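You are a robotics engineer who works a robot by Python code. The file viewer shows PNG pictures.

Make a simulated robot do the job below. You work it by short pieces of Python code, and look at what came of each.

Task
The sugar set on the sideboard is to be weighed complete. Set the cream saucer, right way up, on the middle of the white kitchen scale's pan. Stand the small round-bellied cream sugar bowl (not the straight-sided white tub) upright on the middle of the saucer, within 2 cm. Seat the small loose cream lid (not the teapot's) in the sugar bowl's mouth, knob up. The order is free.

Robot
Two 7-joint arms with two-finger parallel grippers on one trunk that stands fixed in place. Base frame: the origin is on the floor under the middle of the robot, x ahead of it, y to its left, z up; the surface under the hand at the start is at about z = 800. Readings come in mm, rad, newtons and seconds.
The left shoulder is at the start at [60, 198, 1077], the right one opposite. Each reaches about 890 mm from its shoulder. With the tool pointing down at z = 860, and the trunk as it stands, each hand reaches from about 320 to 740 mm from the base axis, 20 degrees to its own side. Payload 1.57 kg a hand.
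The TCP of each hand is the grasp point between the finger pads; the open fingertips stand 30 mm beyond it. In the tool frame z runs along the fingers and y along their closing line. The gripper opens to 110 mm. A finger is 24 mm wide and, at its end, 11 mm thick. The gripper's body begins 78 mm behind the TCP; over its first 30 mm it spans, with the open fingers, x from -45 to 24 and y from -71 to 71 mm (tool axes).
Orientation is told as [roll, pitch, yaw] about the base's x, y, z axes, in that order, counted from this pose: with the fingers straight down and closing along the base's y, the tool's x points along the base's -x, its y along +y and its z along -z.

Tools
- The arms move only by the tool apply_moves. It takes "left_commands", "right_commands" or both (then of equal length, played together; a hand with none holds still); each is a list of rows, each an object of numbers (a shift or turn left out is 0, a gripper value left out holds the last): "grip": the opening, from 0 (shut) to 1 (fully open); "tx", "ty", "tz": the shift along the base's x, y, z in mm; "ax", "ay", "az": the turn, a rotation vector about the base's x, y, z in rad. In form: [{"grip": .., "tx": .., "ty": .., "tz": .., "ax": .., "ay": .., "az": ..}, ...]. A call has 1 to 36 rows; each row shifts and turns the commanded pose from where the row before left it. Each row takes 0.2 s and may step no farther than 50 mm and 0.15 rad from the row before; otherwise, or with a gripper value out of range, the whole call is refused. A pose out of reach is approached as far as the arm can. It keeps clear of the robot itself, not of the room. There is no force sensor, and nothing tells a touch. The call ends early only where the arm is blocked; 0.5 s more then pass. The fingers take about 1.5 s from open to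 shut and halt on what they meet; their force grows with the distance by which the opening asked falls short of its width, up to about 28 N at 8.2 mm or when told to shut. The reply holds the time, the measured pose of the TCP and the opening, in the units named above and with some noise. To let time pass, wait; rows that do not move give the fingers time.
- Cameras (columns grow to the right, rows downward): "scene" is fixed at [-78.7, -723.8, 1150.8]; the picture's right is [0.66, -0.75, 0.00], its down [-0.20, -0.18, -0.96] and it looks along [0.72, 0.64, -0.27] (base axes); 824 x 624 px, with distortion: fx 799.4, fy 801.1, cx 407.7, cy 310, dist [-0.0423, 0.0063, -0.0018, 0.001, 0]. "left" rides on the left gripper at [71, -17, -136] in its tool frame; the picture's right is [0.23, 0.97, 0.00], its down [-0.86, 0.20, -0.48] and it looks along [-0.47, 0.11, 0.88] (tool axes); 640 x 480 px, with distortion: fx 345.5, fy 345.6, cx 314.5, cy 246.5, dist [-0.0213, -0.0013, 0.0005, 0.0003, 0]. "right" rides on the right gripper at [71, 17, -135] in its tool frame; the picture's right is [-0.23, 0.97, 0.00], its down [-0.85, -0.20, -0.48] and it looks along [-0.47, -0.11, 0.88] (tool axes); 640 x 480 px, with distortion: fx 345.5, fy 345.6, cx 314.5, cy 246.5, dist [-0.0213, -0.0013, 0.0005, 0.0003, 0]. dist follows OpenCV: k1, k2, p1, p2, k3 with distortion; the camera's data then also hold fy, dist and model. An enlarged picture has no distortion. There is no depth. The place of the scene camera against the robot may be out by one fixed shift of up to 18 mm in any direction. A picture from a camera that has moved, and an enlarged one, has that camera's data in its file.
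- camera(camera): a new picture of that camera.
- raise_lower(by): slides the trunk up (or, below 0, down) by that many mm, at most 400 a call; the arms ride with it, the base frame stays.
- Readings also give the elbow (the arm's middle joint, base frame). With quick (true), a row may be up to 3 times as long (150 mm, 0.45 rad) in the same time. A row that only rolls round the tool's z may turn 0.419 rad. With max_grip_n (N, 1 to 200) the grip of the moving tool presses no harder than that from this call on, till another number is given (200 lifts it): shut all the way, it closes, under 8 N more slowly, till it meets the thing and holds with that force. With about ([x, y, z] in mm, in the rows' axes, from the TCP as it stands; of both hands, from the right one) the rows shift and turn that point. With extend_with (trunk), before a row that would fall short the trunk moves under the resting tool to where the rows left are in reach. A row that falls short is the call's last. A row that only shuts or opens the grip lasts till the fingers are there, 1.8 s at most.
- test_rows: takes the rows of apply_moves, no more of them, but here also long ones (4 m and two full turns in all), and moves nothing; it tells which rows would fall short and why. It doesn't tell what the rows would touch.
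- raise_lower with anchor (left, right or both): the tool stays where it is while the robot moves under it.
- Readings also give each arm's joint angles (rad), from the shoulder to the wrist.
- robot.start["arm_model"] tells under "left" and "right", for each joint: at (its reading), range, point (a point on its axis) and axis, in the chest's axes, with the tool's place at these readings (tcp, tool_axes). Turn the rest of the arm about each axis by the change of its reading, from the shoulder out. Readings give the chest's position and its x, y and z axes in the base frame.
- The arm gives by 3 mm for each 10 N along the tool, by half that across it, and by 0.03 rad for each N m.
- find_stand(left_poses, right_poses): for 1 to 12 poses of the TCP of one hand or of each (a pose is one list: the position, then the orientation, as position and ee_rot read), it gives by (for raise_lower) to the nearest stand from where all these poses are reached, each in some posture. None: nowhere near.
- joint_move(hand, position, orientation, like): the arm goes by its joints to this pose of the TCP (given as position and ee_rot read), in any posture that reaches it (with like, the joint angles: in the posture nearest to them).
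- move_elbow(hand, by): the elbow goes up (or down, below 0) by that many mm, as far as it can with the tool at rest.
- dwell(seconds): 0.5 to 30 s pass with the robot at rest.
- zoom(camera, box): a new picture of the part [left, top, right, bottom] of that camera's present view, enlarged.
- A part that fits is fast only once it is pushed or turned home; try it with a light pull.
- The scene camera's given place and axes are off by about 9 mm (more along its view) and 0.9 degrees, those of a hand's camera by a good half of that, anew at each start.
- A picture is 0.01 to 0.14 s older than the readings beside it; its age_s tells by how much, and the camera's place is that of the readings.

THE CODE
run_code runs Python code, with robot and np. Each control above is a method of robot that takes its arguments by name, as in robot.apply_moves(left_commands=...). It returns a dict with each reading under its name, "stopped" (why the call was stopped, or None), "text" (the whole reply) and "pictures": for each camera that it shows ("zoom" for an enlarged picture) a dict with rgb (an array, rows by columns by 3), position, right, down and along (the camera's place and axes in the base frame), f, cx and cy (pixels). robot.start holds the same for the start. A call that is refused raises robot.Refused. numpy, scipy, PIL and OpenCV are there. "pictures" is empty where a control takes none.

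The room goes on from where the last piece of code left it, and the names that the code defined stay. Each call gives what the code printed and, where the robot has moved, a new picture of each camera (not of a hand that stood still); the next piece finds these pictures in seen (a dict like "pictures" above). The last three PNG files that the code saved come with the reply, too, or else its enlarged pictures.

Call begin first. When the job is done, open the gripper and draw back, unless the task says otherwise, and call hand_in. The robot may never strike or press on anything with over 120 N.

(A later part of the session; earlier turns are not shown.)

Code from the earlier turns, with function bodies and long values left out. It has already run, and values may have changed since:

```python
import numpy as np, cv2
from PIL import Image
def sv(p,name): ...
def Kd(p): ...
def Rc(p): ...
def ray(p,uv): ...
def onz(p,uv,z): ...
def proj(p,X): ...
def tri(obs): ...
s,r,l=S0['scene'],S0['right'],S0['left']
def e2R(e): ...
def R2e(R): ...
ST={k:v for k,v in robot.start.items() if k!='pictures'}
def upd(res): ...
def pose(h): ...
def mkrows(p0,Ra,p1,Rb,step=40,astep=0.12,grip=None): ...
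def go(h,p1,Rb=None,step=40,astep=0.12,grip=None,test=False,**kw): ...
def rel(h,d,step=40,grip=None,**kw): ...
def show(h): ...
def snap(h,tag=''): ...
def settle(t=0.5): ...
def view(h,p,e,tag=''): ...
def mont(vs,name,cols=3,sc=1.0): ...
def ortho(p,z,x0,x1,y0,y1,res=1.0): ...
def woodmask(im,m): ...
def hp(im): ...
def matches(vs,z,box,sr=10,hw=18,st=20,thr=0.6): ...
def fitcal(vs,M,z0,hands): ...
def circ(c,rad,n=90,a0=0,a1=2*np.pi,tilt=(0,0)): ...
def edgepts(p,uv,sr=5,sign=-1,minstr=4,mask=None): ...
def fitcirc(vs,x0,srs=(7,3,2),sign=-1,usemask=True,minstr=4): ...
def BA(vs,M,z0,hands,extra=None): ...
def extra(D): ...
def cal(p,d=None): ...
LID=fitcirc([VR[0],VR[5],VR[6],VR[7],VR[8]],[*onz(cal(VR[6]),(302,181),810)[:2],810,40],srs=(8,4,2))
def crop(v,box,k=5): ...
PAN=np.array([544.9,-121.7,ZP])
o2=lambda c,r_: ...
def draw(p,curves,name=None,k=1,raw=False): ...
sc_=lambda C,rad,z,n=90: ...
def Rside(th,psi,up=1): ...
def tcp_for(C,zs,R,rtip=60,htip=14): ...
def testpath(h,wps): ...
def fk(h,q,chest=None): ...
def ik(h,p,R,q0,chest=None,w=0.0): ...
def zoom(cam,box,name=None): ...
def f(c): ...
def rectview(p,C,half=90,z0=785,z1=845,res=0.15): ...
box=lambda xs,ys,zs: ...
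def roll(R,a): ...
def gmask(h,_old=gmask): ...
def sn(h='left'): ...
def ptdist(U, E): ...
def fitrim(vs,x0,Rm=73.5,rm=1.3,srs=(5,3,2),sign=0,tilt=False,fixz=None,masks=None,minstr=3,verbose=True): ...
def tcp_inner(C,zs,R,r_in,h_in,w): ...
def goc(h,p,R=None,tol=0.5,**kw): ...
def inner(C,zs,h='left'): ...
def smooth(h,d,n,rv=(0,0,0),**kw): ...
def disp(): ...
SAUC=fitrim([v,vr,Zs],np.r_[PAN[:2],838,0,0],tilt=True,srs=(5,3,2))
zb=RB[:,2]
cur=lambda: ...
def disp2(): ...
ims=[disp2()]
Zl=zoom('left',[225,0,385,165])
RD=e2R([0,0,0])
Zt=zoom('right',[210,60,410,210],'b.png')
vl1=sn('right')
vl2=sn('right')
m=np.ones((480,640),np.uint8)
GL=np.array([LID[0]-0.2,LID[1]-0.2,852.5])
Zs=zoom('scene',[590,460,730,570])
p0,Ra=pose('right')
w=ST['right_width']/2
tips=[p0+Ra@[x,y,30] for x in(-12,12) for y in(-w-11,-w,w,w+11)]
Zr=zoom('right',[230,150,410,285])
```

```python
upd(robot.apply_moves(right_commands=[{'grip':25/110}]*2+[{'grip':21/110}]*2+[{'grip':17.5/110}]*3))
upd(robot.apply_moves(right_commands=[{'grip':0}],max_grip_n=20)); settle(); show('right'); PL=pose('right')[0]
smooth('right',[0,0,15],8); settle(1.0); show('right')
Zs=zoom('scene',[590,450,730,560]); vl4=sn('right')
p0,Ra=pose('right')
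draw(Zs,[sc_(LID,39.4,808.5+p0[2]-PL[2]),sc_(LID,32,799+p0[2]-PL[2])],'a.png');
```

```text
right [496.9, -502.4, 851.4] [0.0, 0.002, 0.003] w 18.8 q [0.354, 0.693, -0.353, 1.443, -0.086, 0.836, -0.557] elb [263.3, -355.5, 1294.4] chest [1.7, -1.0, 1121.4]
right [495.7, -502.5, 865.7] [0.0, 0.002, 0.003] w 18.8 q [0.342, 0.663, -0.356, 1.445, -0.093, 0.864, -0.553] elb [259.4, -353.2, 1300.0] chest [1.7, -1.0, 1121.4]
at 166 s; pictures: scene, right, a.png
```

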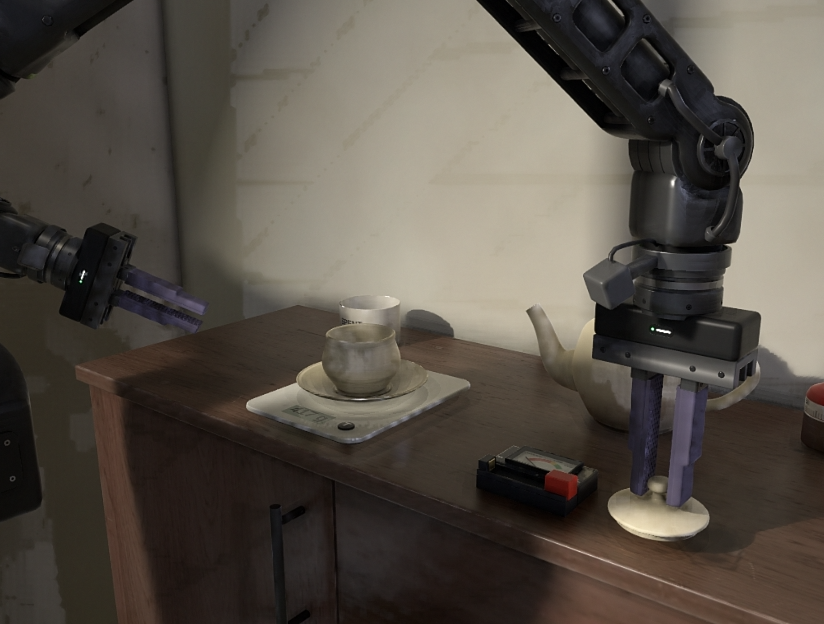

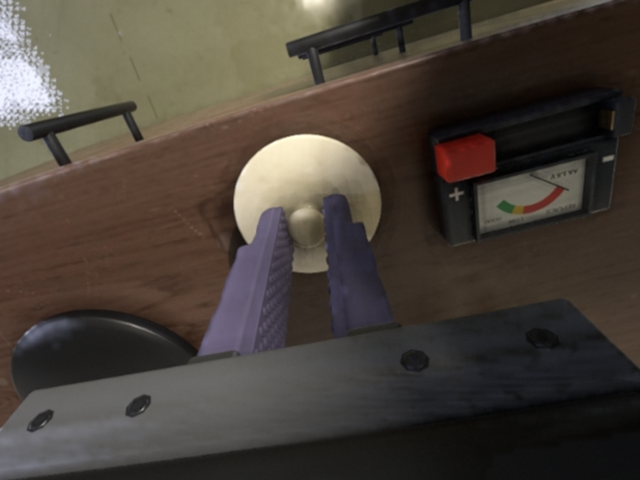

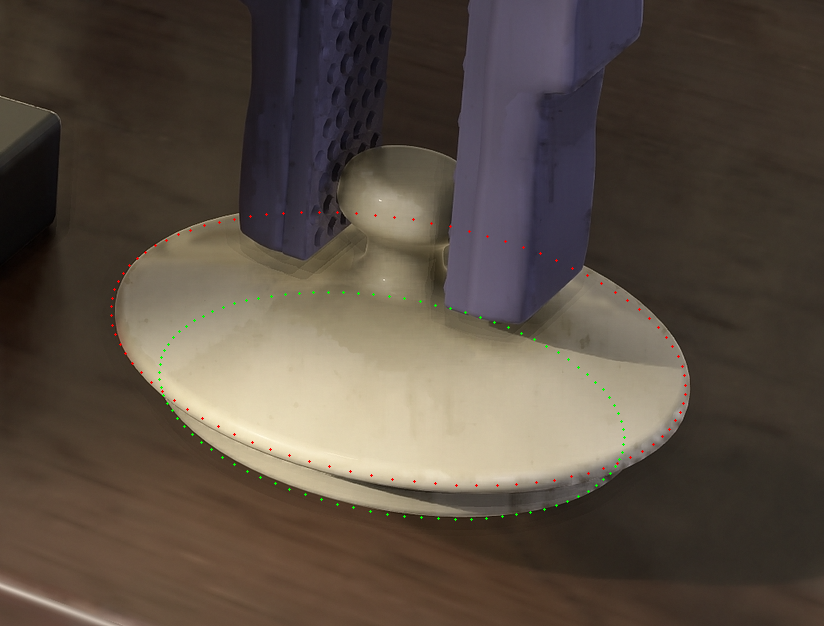

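```python
smooth('right',[0,0,110],10); settle()
tg=np.array([SAUC[0]+1.0,SAUC[1],975.])
print(go('right',tg,test=True)['text'])
smooth('right',tg-pose('right')[0],20); settle(); show('right')
smooth('right',np.array([SAUC[0]+1.0,SAUC[1],954.])-pose('right')[0],8); settle(); show('right')
Zs=zoom('scene',[305,280,415,363]); Zl=zoom('left',[190,0,310,130]); vr=sn('right')
p=pose('right')[0]; LC=p[:2]+[-1,0]
cur=lambda: [sc_(SAUC,39.2,888),sc_(LC,39.4,p[2]-43),sc_(LC,31.7,p[2]-52.5)]
draw(Zs,cur(),'a.png'); draw(Zl,cur(),'b.png'); Zr=zoom('right',[215,100,405,243]); draw(Zr,cur(),'c.png');
```

```text
every row is in reach
right [545.2, -124.6, 977.3] [0.0, 0.002, 0.003] w 18.8 q [-0.401, 0.611, -0.258, 1.606, -0.23, 1.021, 0.312] elb [249.2, -212.7, 1363.0] chest [1.6, 1.3, 1122.1]
right [545.3, -123.7, 952.3] [0.0, 0.002, 0.003] w 18.8 q [-0.387, 0.646, -0.258, 1.625, -0.232, 0.963, 0.312] elb [260.6, -208.2, 1355.9] chest [1.7, 1.3, 1122.1]
at 177 s; pictures: scene, right, a.png, b.png, c.png
```

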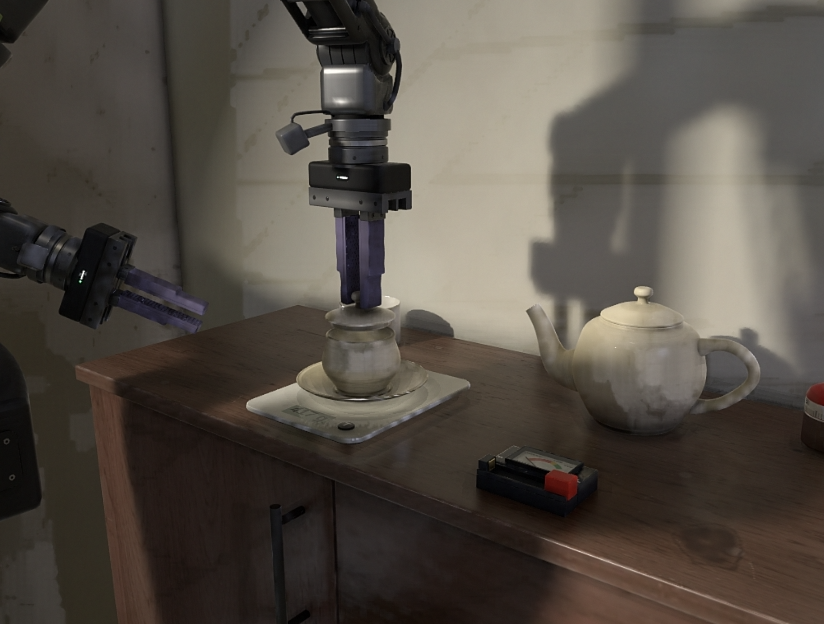

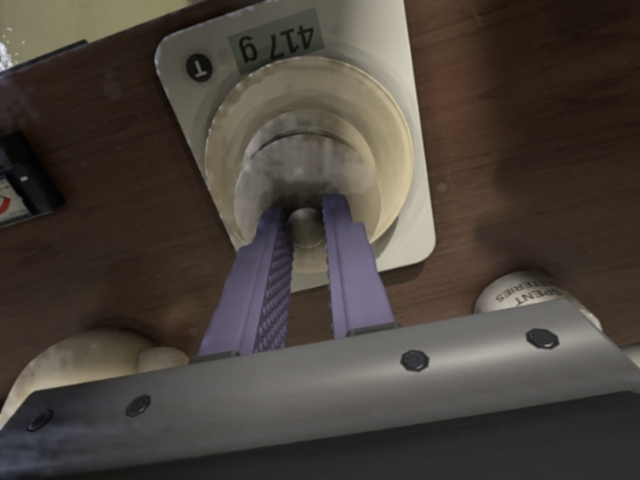

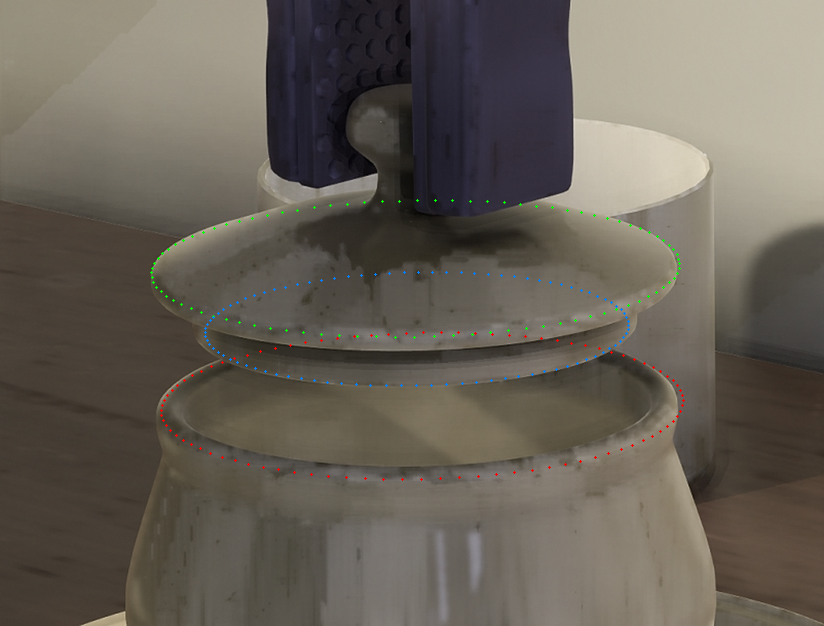

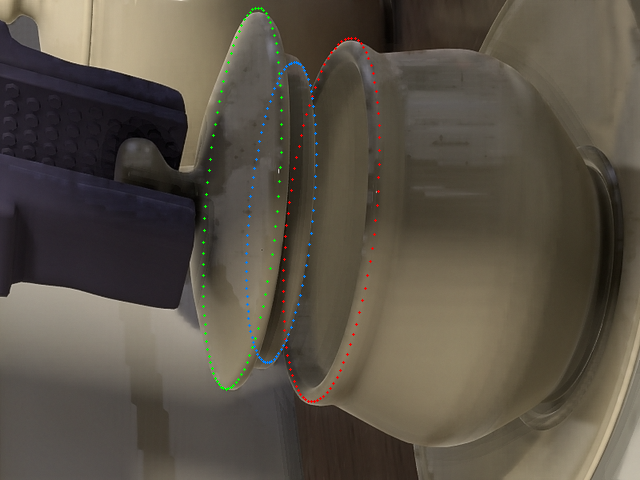

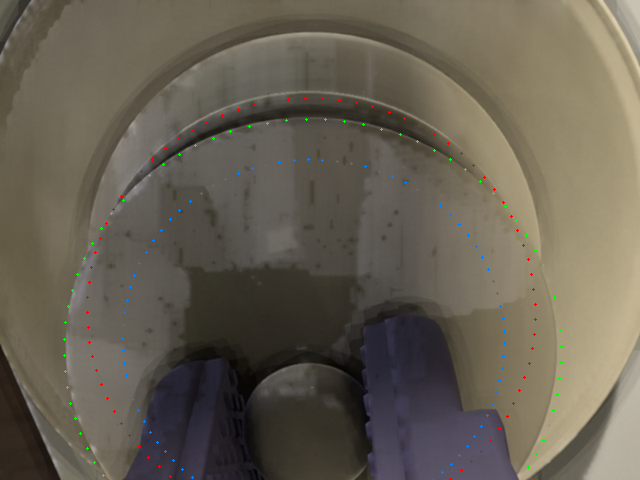

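```python
def disp3():
    p=zoom('right',[215,0,345,98]); return p['rgb'][::-1,::-1][::2,::2].copy()
ims=[]
smooth('right',[0.2,0,-8.5],6); settle(); print(ST['right_position']); ims.append(disp3())
smooth('right',[0,0,-4],4); settle(); print(ST['right_position']); ims.append(disp3())
rel('right',[0,0,-2],step=0.7); settle(); print(ST['right_position']); ims.append(disp3())
Image.fromarray(np.hstack(ims)).save('c.png')
Zs=zoom('scene',[305,280,415,363],'a.png'); Zl=zoom('left',[190,0,310,130],'b.png')
```

```text
[544.5, -124.2, 943.7]
[543.4, -124.2, 939.5]
[543.7, -123.4, 937.7]
at 182 s; pictures: scene, right, c.png, a.png, b.png
```

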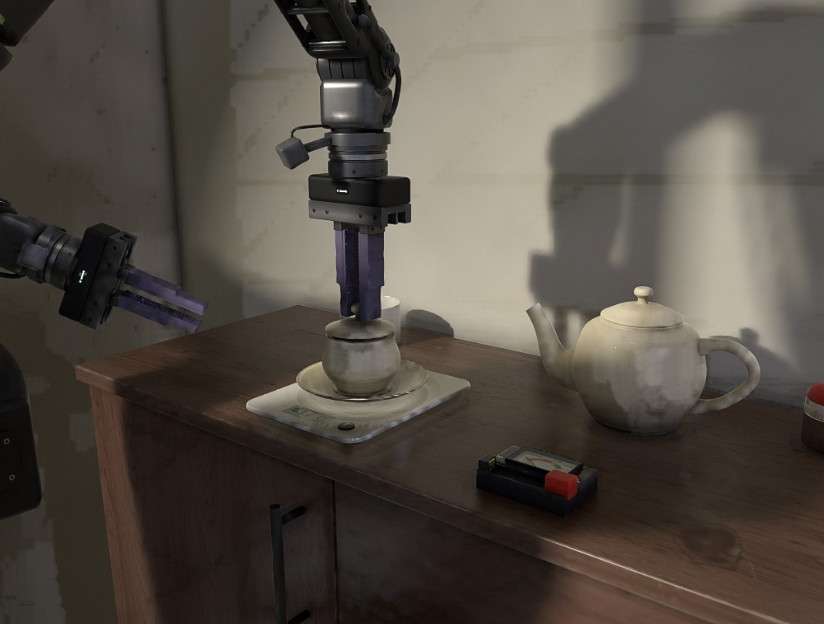

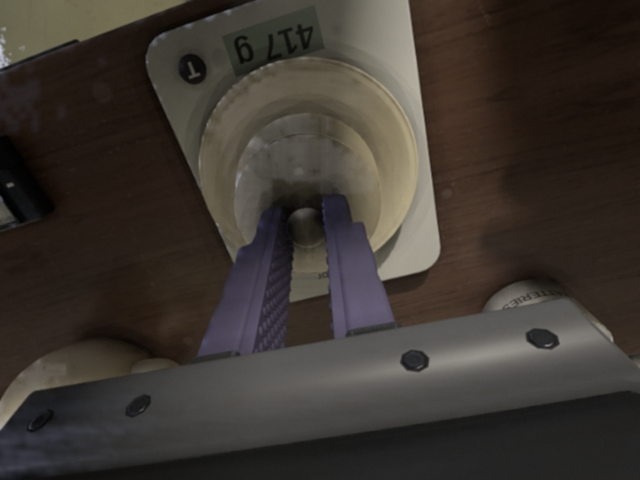

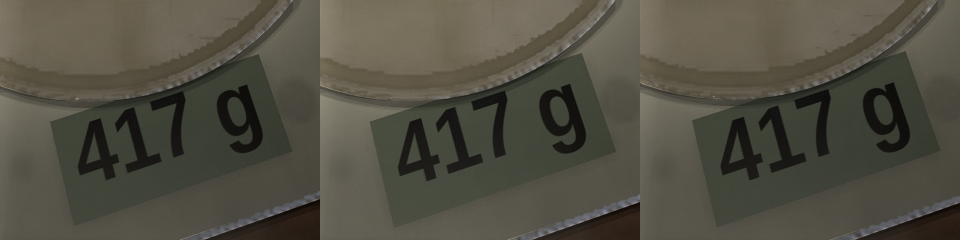

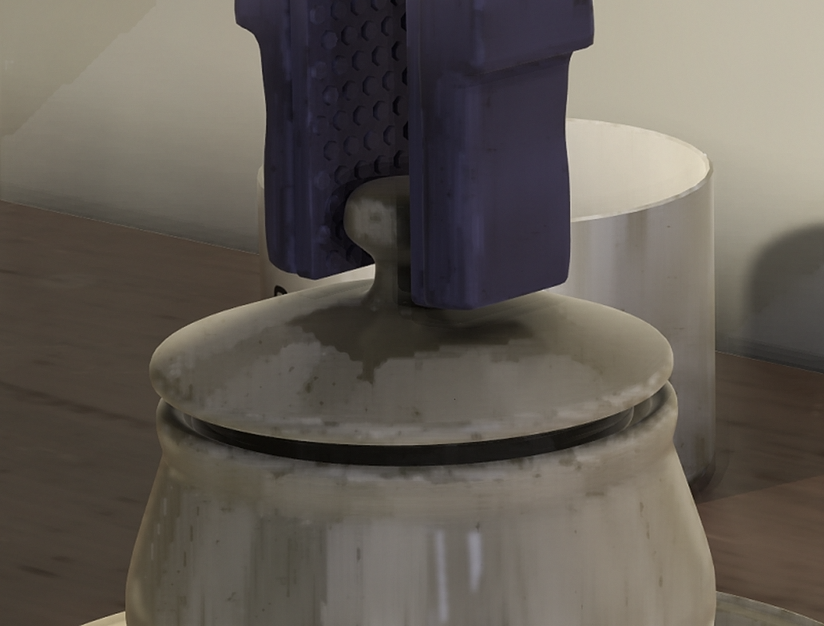

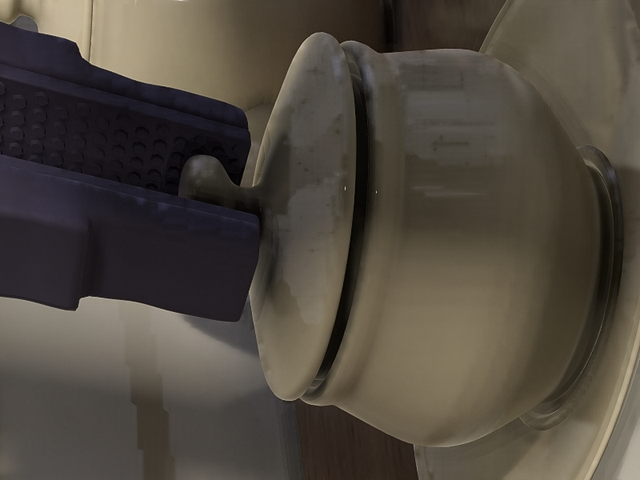

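```python
ims=[]
rel('right',[1.0,-0.1,-2.0],step=0.7); settle(); print(ST['right_position']); ims.append(disp3())
rel('right',[0,0,-1.3],step=0.7); settle(); print(ST['right_position']); ims.append(disp3())
Image.fromarray(np.hstack(ims)).save('c.png')
Zs=zoom('scene',[305,280,415,363],'a.png'); Zl=zoom('left',[190,0,310,130],'b.png')
```

```text
[545.7, -123.6, 935.5]
[546.5, -124.1, 934.1]
at 185 s; pictures: scene, right, c.png, a.png, b.png
```

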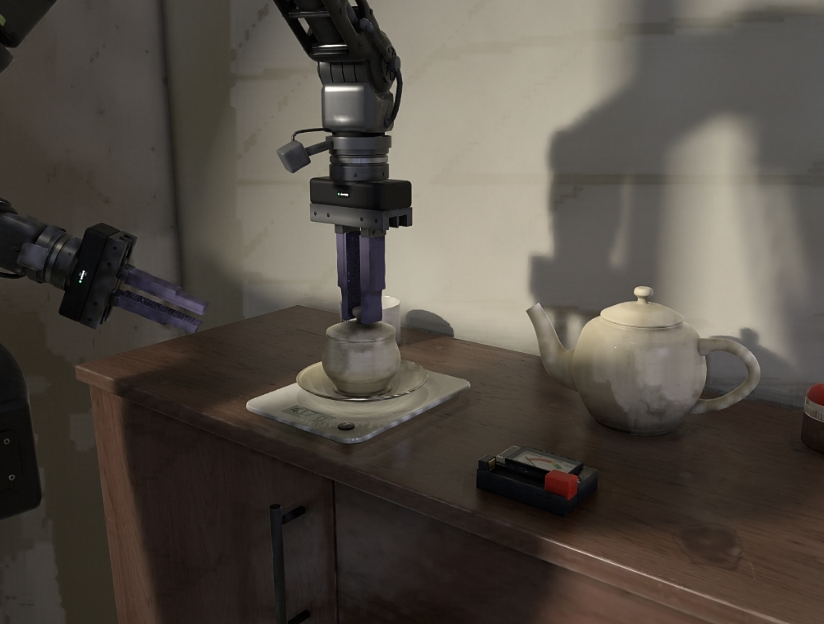

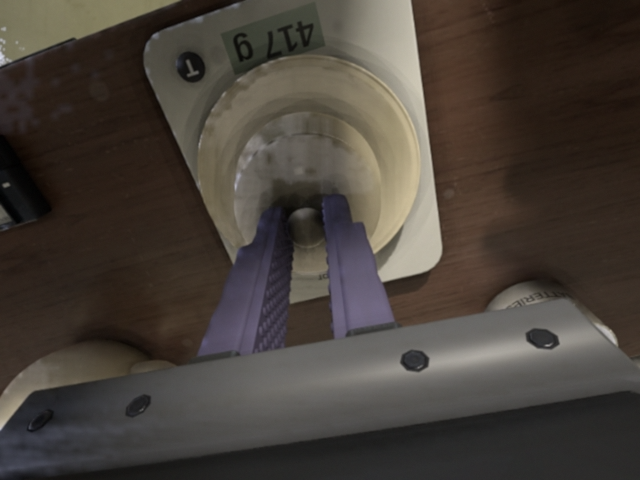

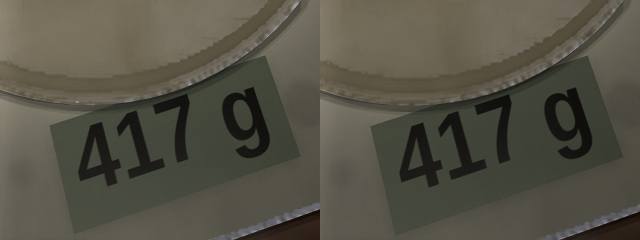

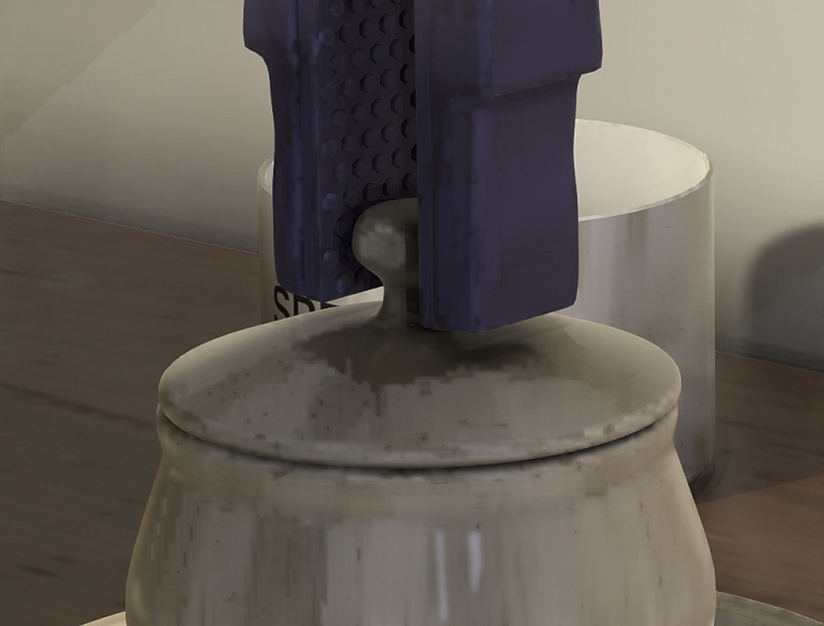

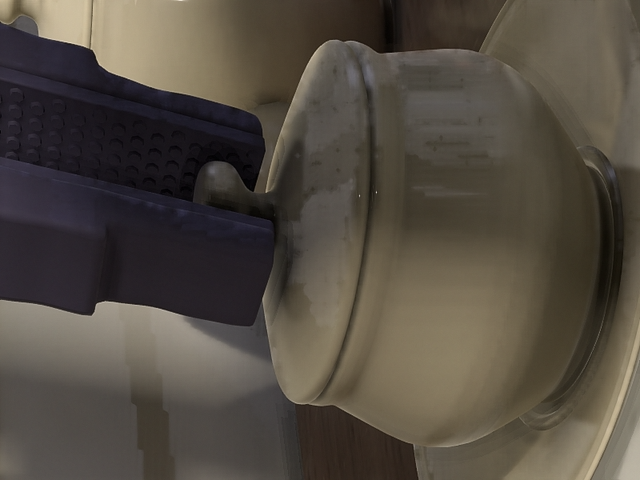

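```python
rel('right',[-0.2,0,-1.1],step=0.6); settle(); print(ST['right_position']); Image.fromarray(disp3()).save('c.png')
Zs=zoom('scene',[305,280,415,363],'a.png')
```

```text
[545.7, -124.5, 933.8]
at 186 s; pictures: scene, c.png, a.png
```

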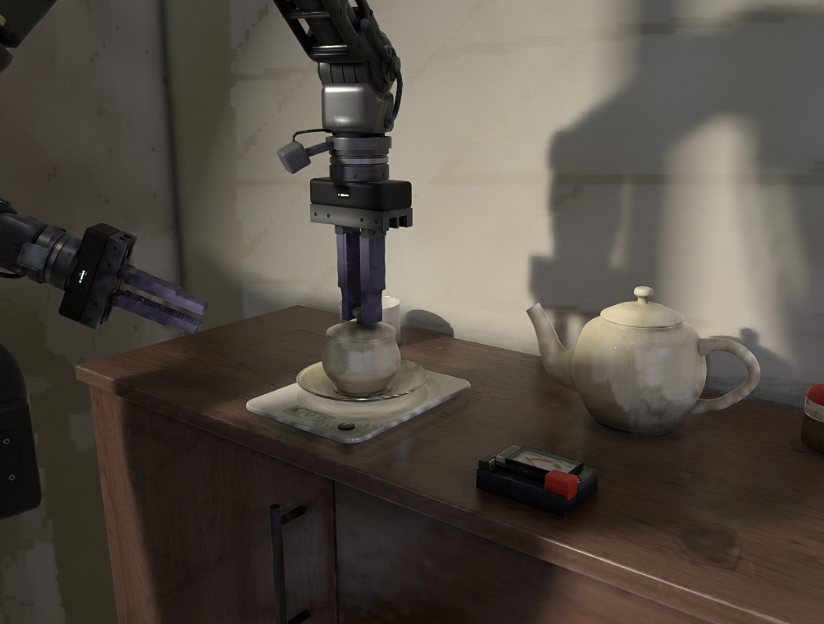

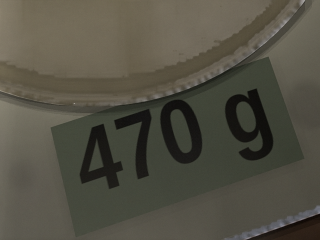

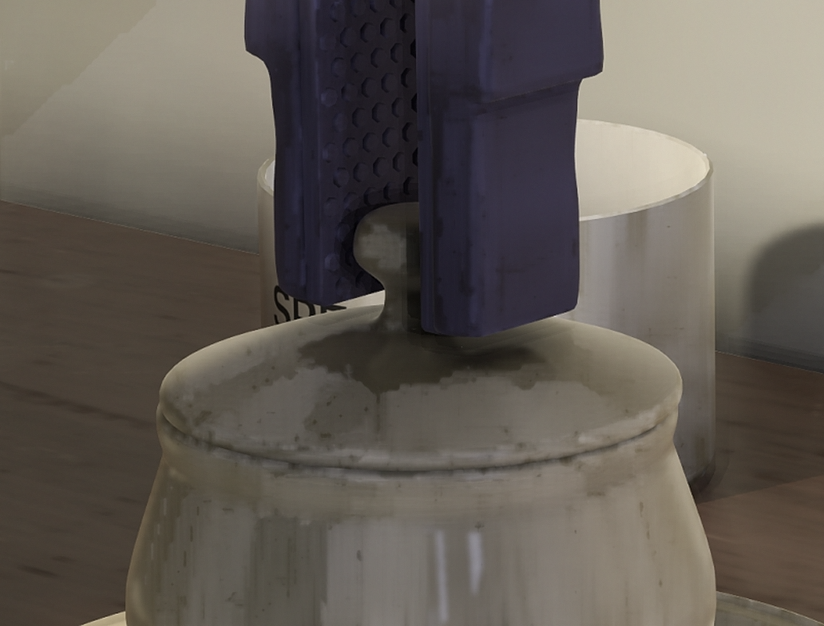

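```python
upd(robot.apply_moves(right_commands=[{'grip':20/110}]*3+[{'grip':26/110}]*2+[{'grip':45/110}]*3,max_grip_n=200)); settle(); show('right')
assert ST['right_width']>38
smooth('right',[0,0,45],8)
go('right',[545,-130,1030],RD,step=15,grip=1.0); settle(1.5); show('right')
vr=sn('right'); Zr=zoom('right',[190,10,440,250],'a.png')
Zs=zoom('scene',[265,285,465,440],'b.png'); Zl=zoom('left',[190,0,385,165],'c.png')
fitrim([vr],SAUC[:3],fixz=837.0)
```

```text
right [544.5, -124.0, 932.4] [0.0, 0.0, 0.003] w 44.9 q [-0.375, 0.675, -0.258, 1.637, -0.232, 0.92, 0.312] elb [265.8, -204.6, 1352.1] chest [1.6, 1.3, 1122.1]
right [544.2, -129.3, 1031.7] [-0.002, 0.002, 0.003] w 109.9 q [-0.422, 0.538, -0.251, 1.545, -0.236, 1.155, 0.304] elb [234.1, -217.2, 1379.2] chest [1.6, 1.2, 1122.1]
rim [ 544.528 -125.009  837.       0.      -0.   ] res 0.37 [169]
at 194 s; pictures: scene, right, a.png, b.png, c.png
```

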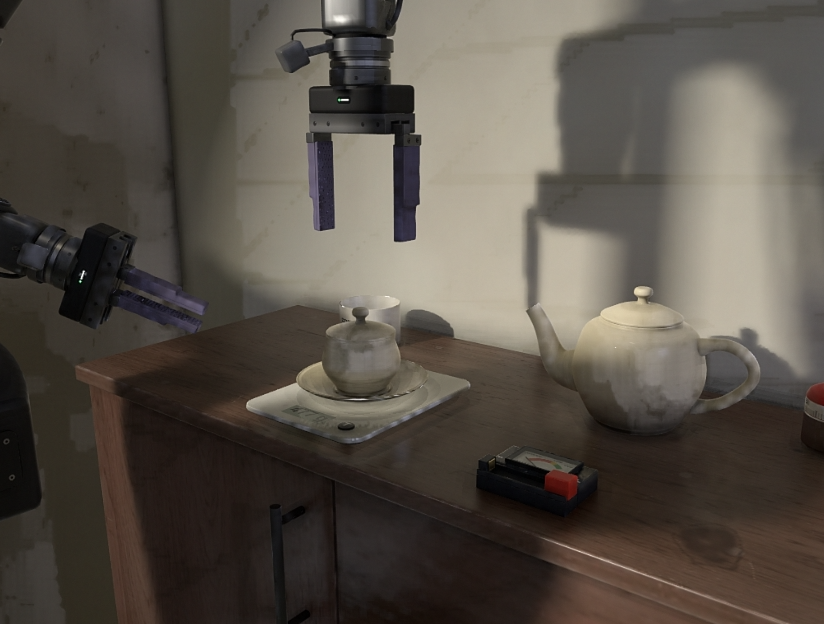

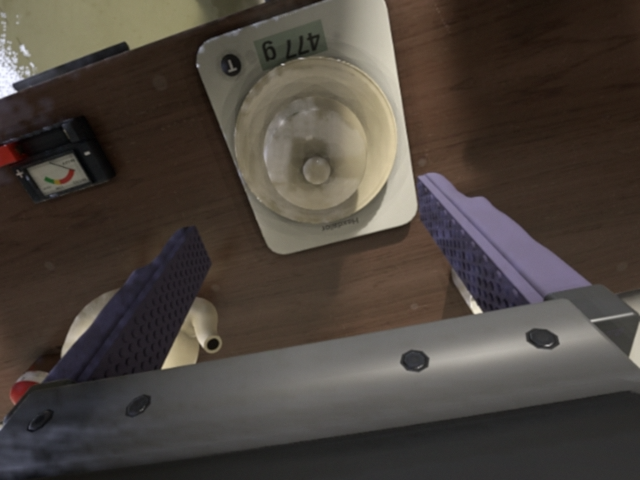

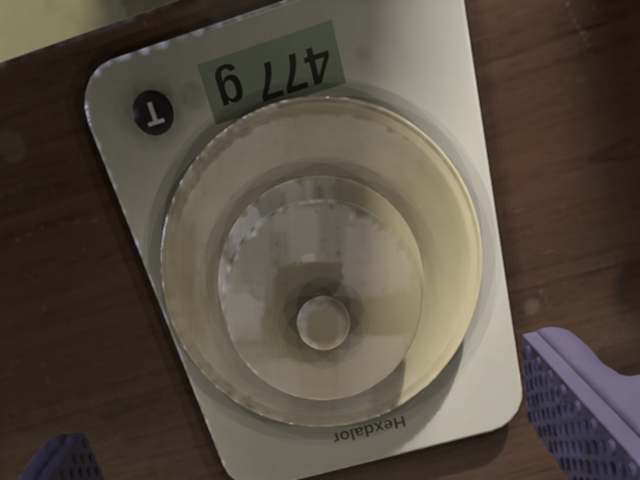

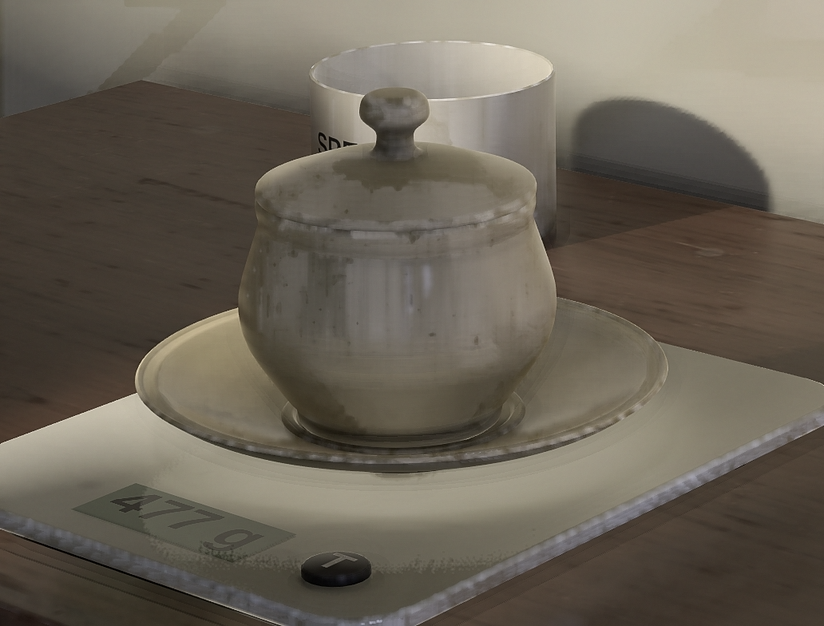

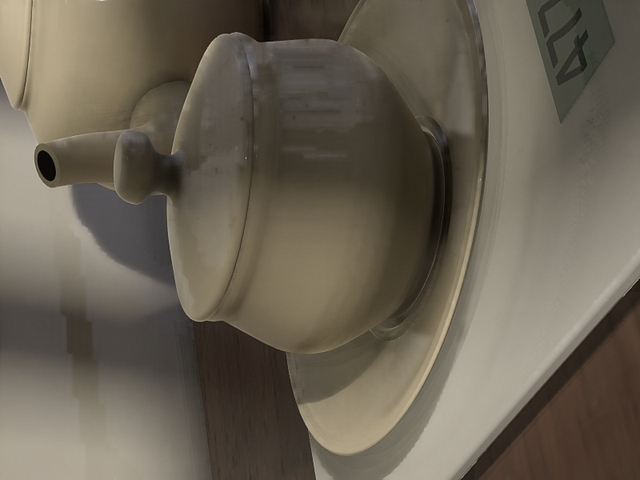

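```python
tp=np.array([450,200,940.]); t=go('left',tp,Rside(30,-50,-1),test=True)['text']; print(t)
if t.startswith('every'): go('left',tp,Rside(30,-50,-1),step=20)
upd(robot.apply_moves(left_commands=[{'grip':1.0}],max_grip_n=200))
go('right',[500,-220,1060],RD,step=25); settle(4); show('left'); show('right')
S2=robot.camera(camera='scene')['pictures']['scene']
e=lambda im: cv2.Canny(cv2.GaussianBlur(im,(0,0),1),25,60)
ov=np.dstack([e(s['rgb']),e(S2['rgb']),e(S2['rgb'])]); Image.fromarray(cv2.resize(ov[260:,60:],None,fx=1.6,fy=1.6)).save('a.png')
vr=sn('right'); x=fitrim([vr],SAUC[:3],fixz=837.0); print('saucer from pan middle',np.linalg.norm(x[:2]-PAN[:2]))
Zs=zoom('scene',[235,285,485,460]); draw(Zs,[sc_(SAUC,74.8,837.5),sc_(SAUC,39.4,891.5)],'b.png');
```

```text
every row is in reach
left [450.4, 198.0, 939.3] [-1.056, 0.002, 0.696] w 109.4 q [1.758, 0.845, 1.279, 2.381, -0.037, 0.253, -0.086] elb [49.9, 488.7, 1223.6] chest [1.2, 1.2, 1122.1]
right [501.0, -220.4, 1059.1] [0.002, 0.001, -0.007] w 109.9 q [-0.347, 0.298, -0.304, 1.716, -0.283, 1.175, 0.176] elb [180.2, -266.5, 1400.1] chest [1.2, 1.2, 1122.1]
rim [ 544.882 -123.923  837.      -0.      -0.   ] res 0.37 [137]
saucer from pan middle 2.22348770614652
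at 203 s; pictures: scene, right, left, a.png, b.png
```

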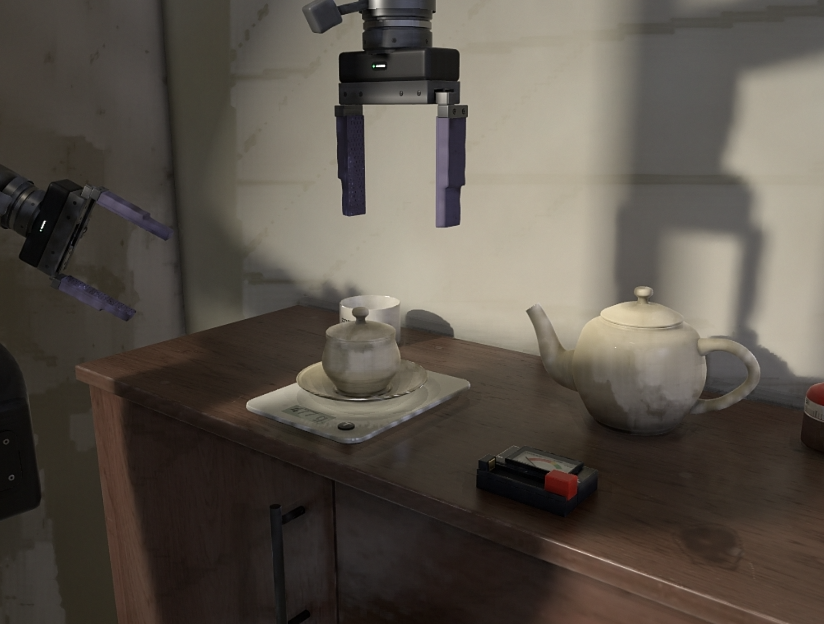

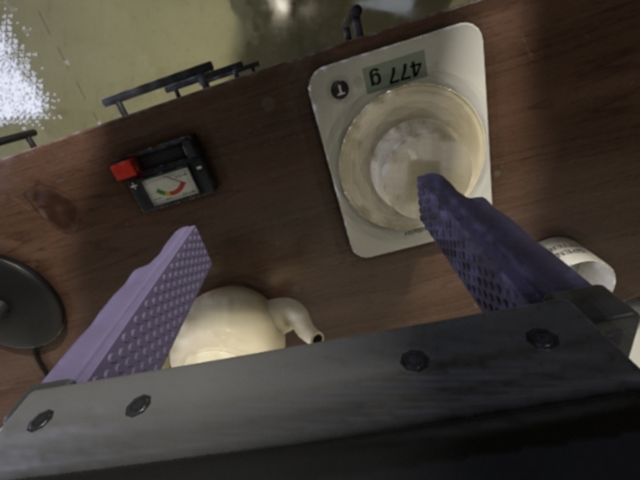

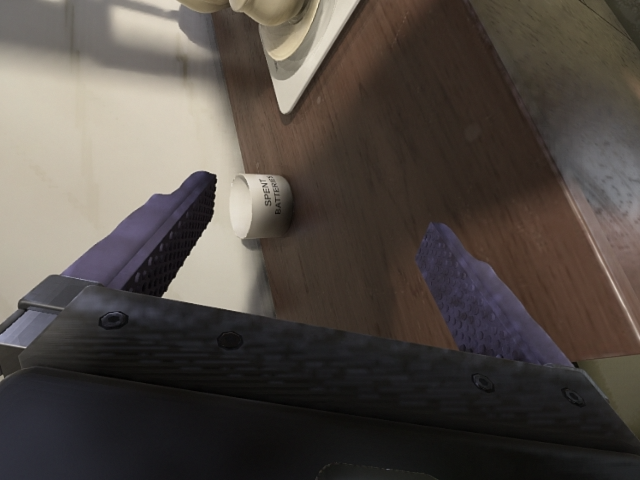

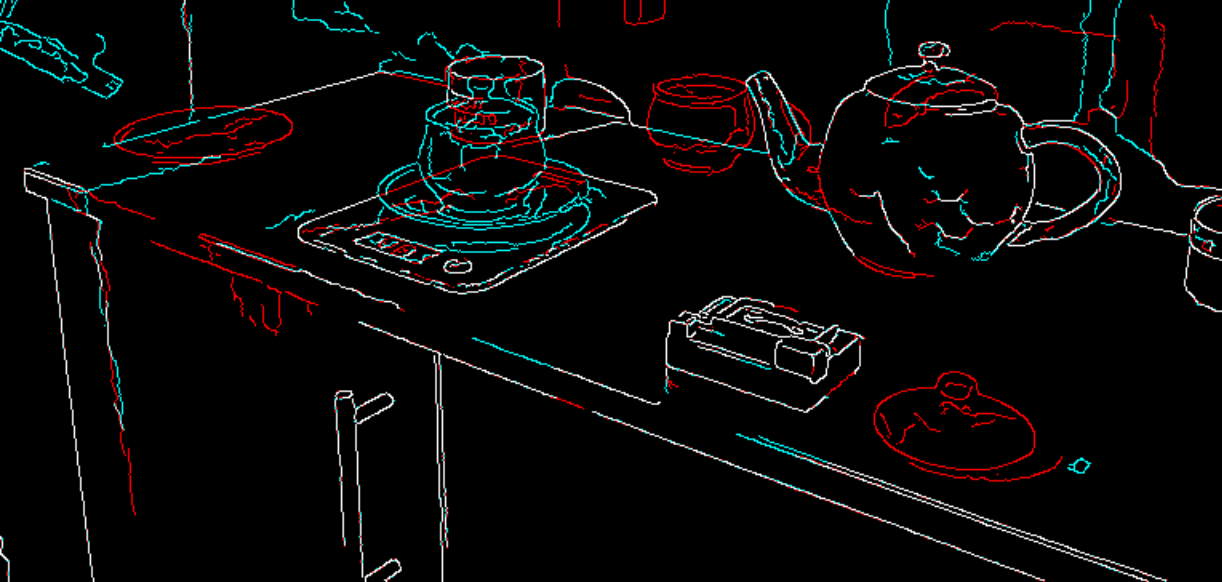

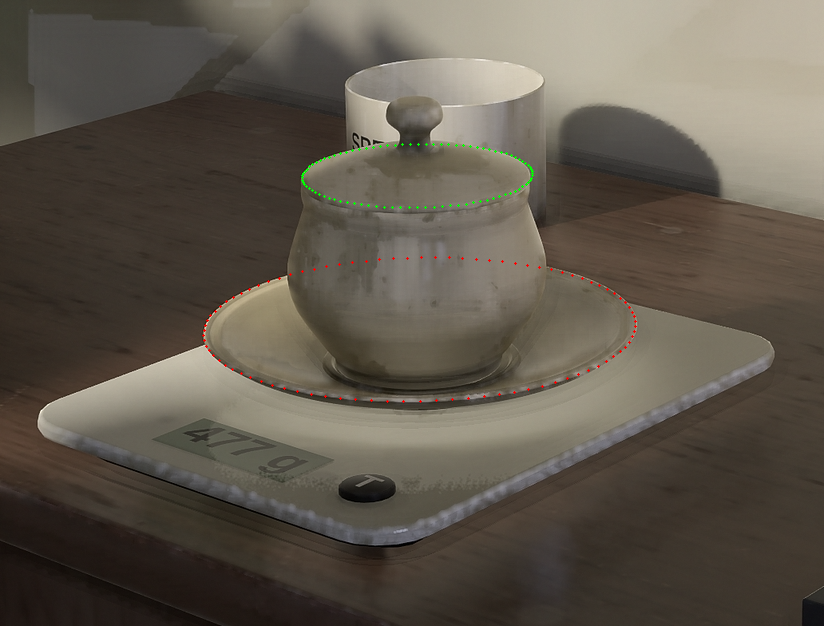

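Request:
hand_in()

```text
Handed in.
```

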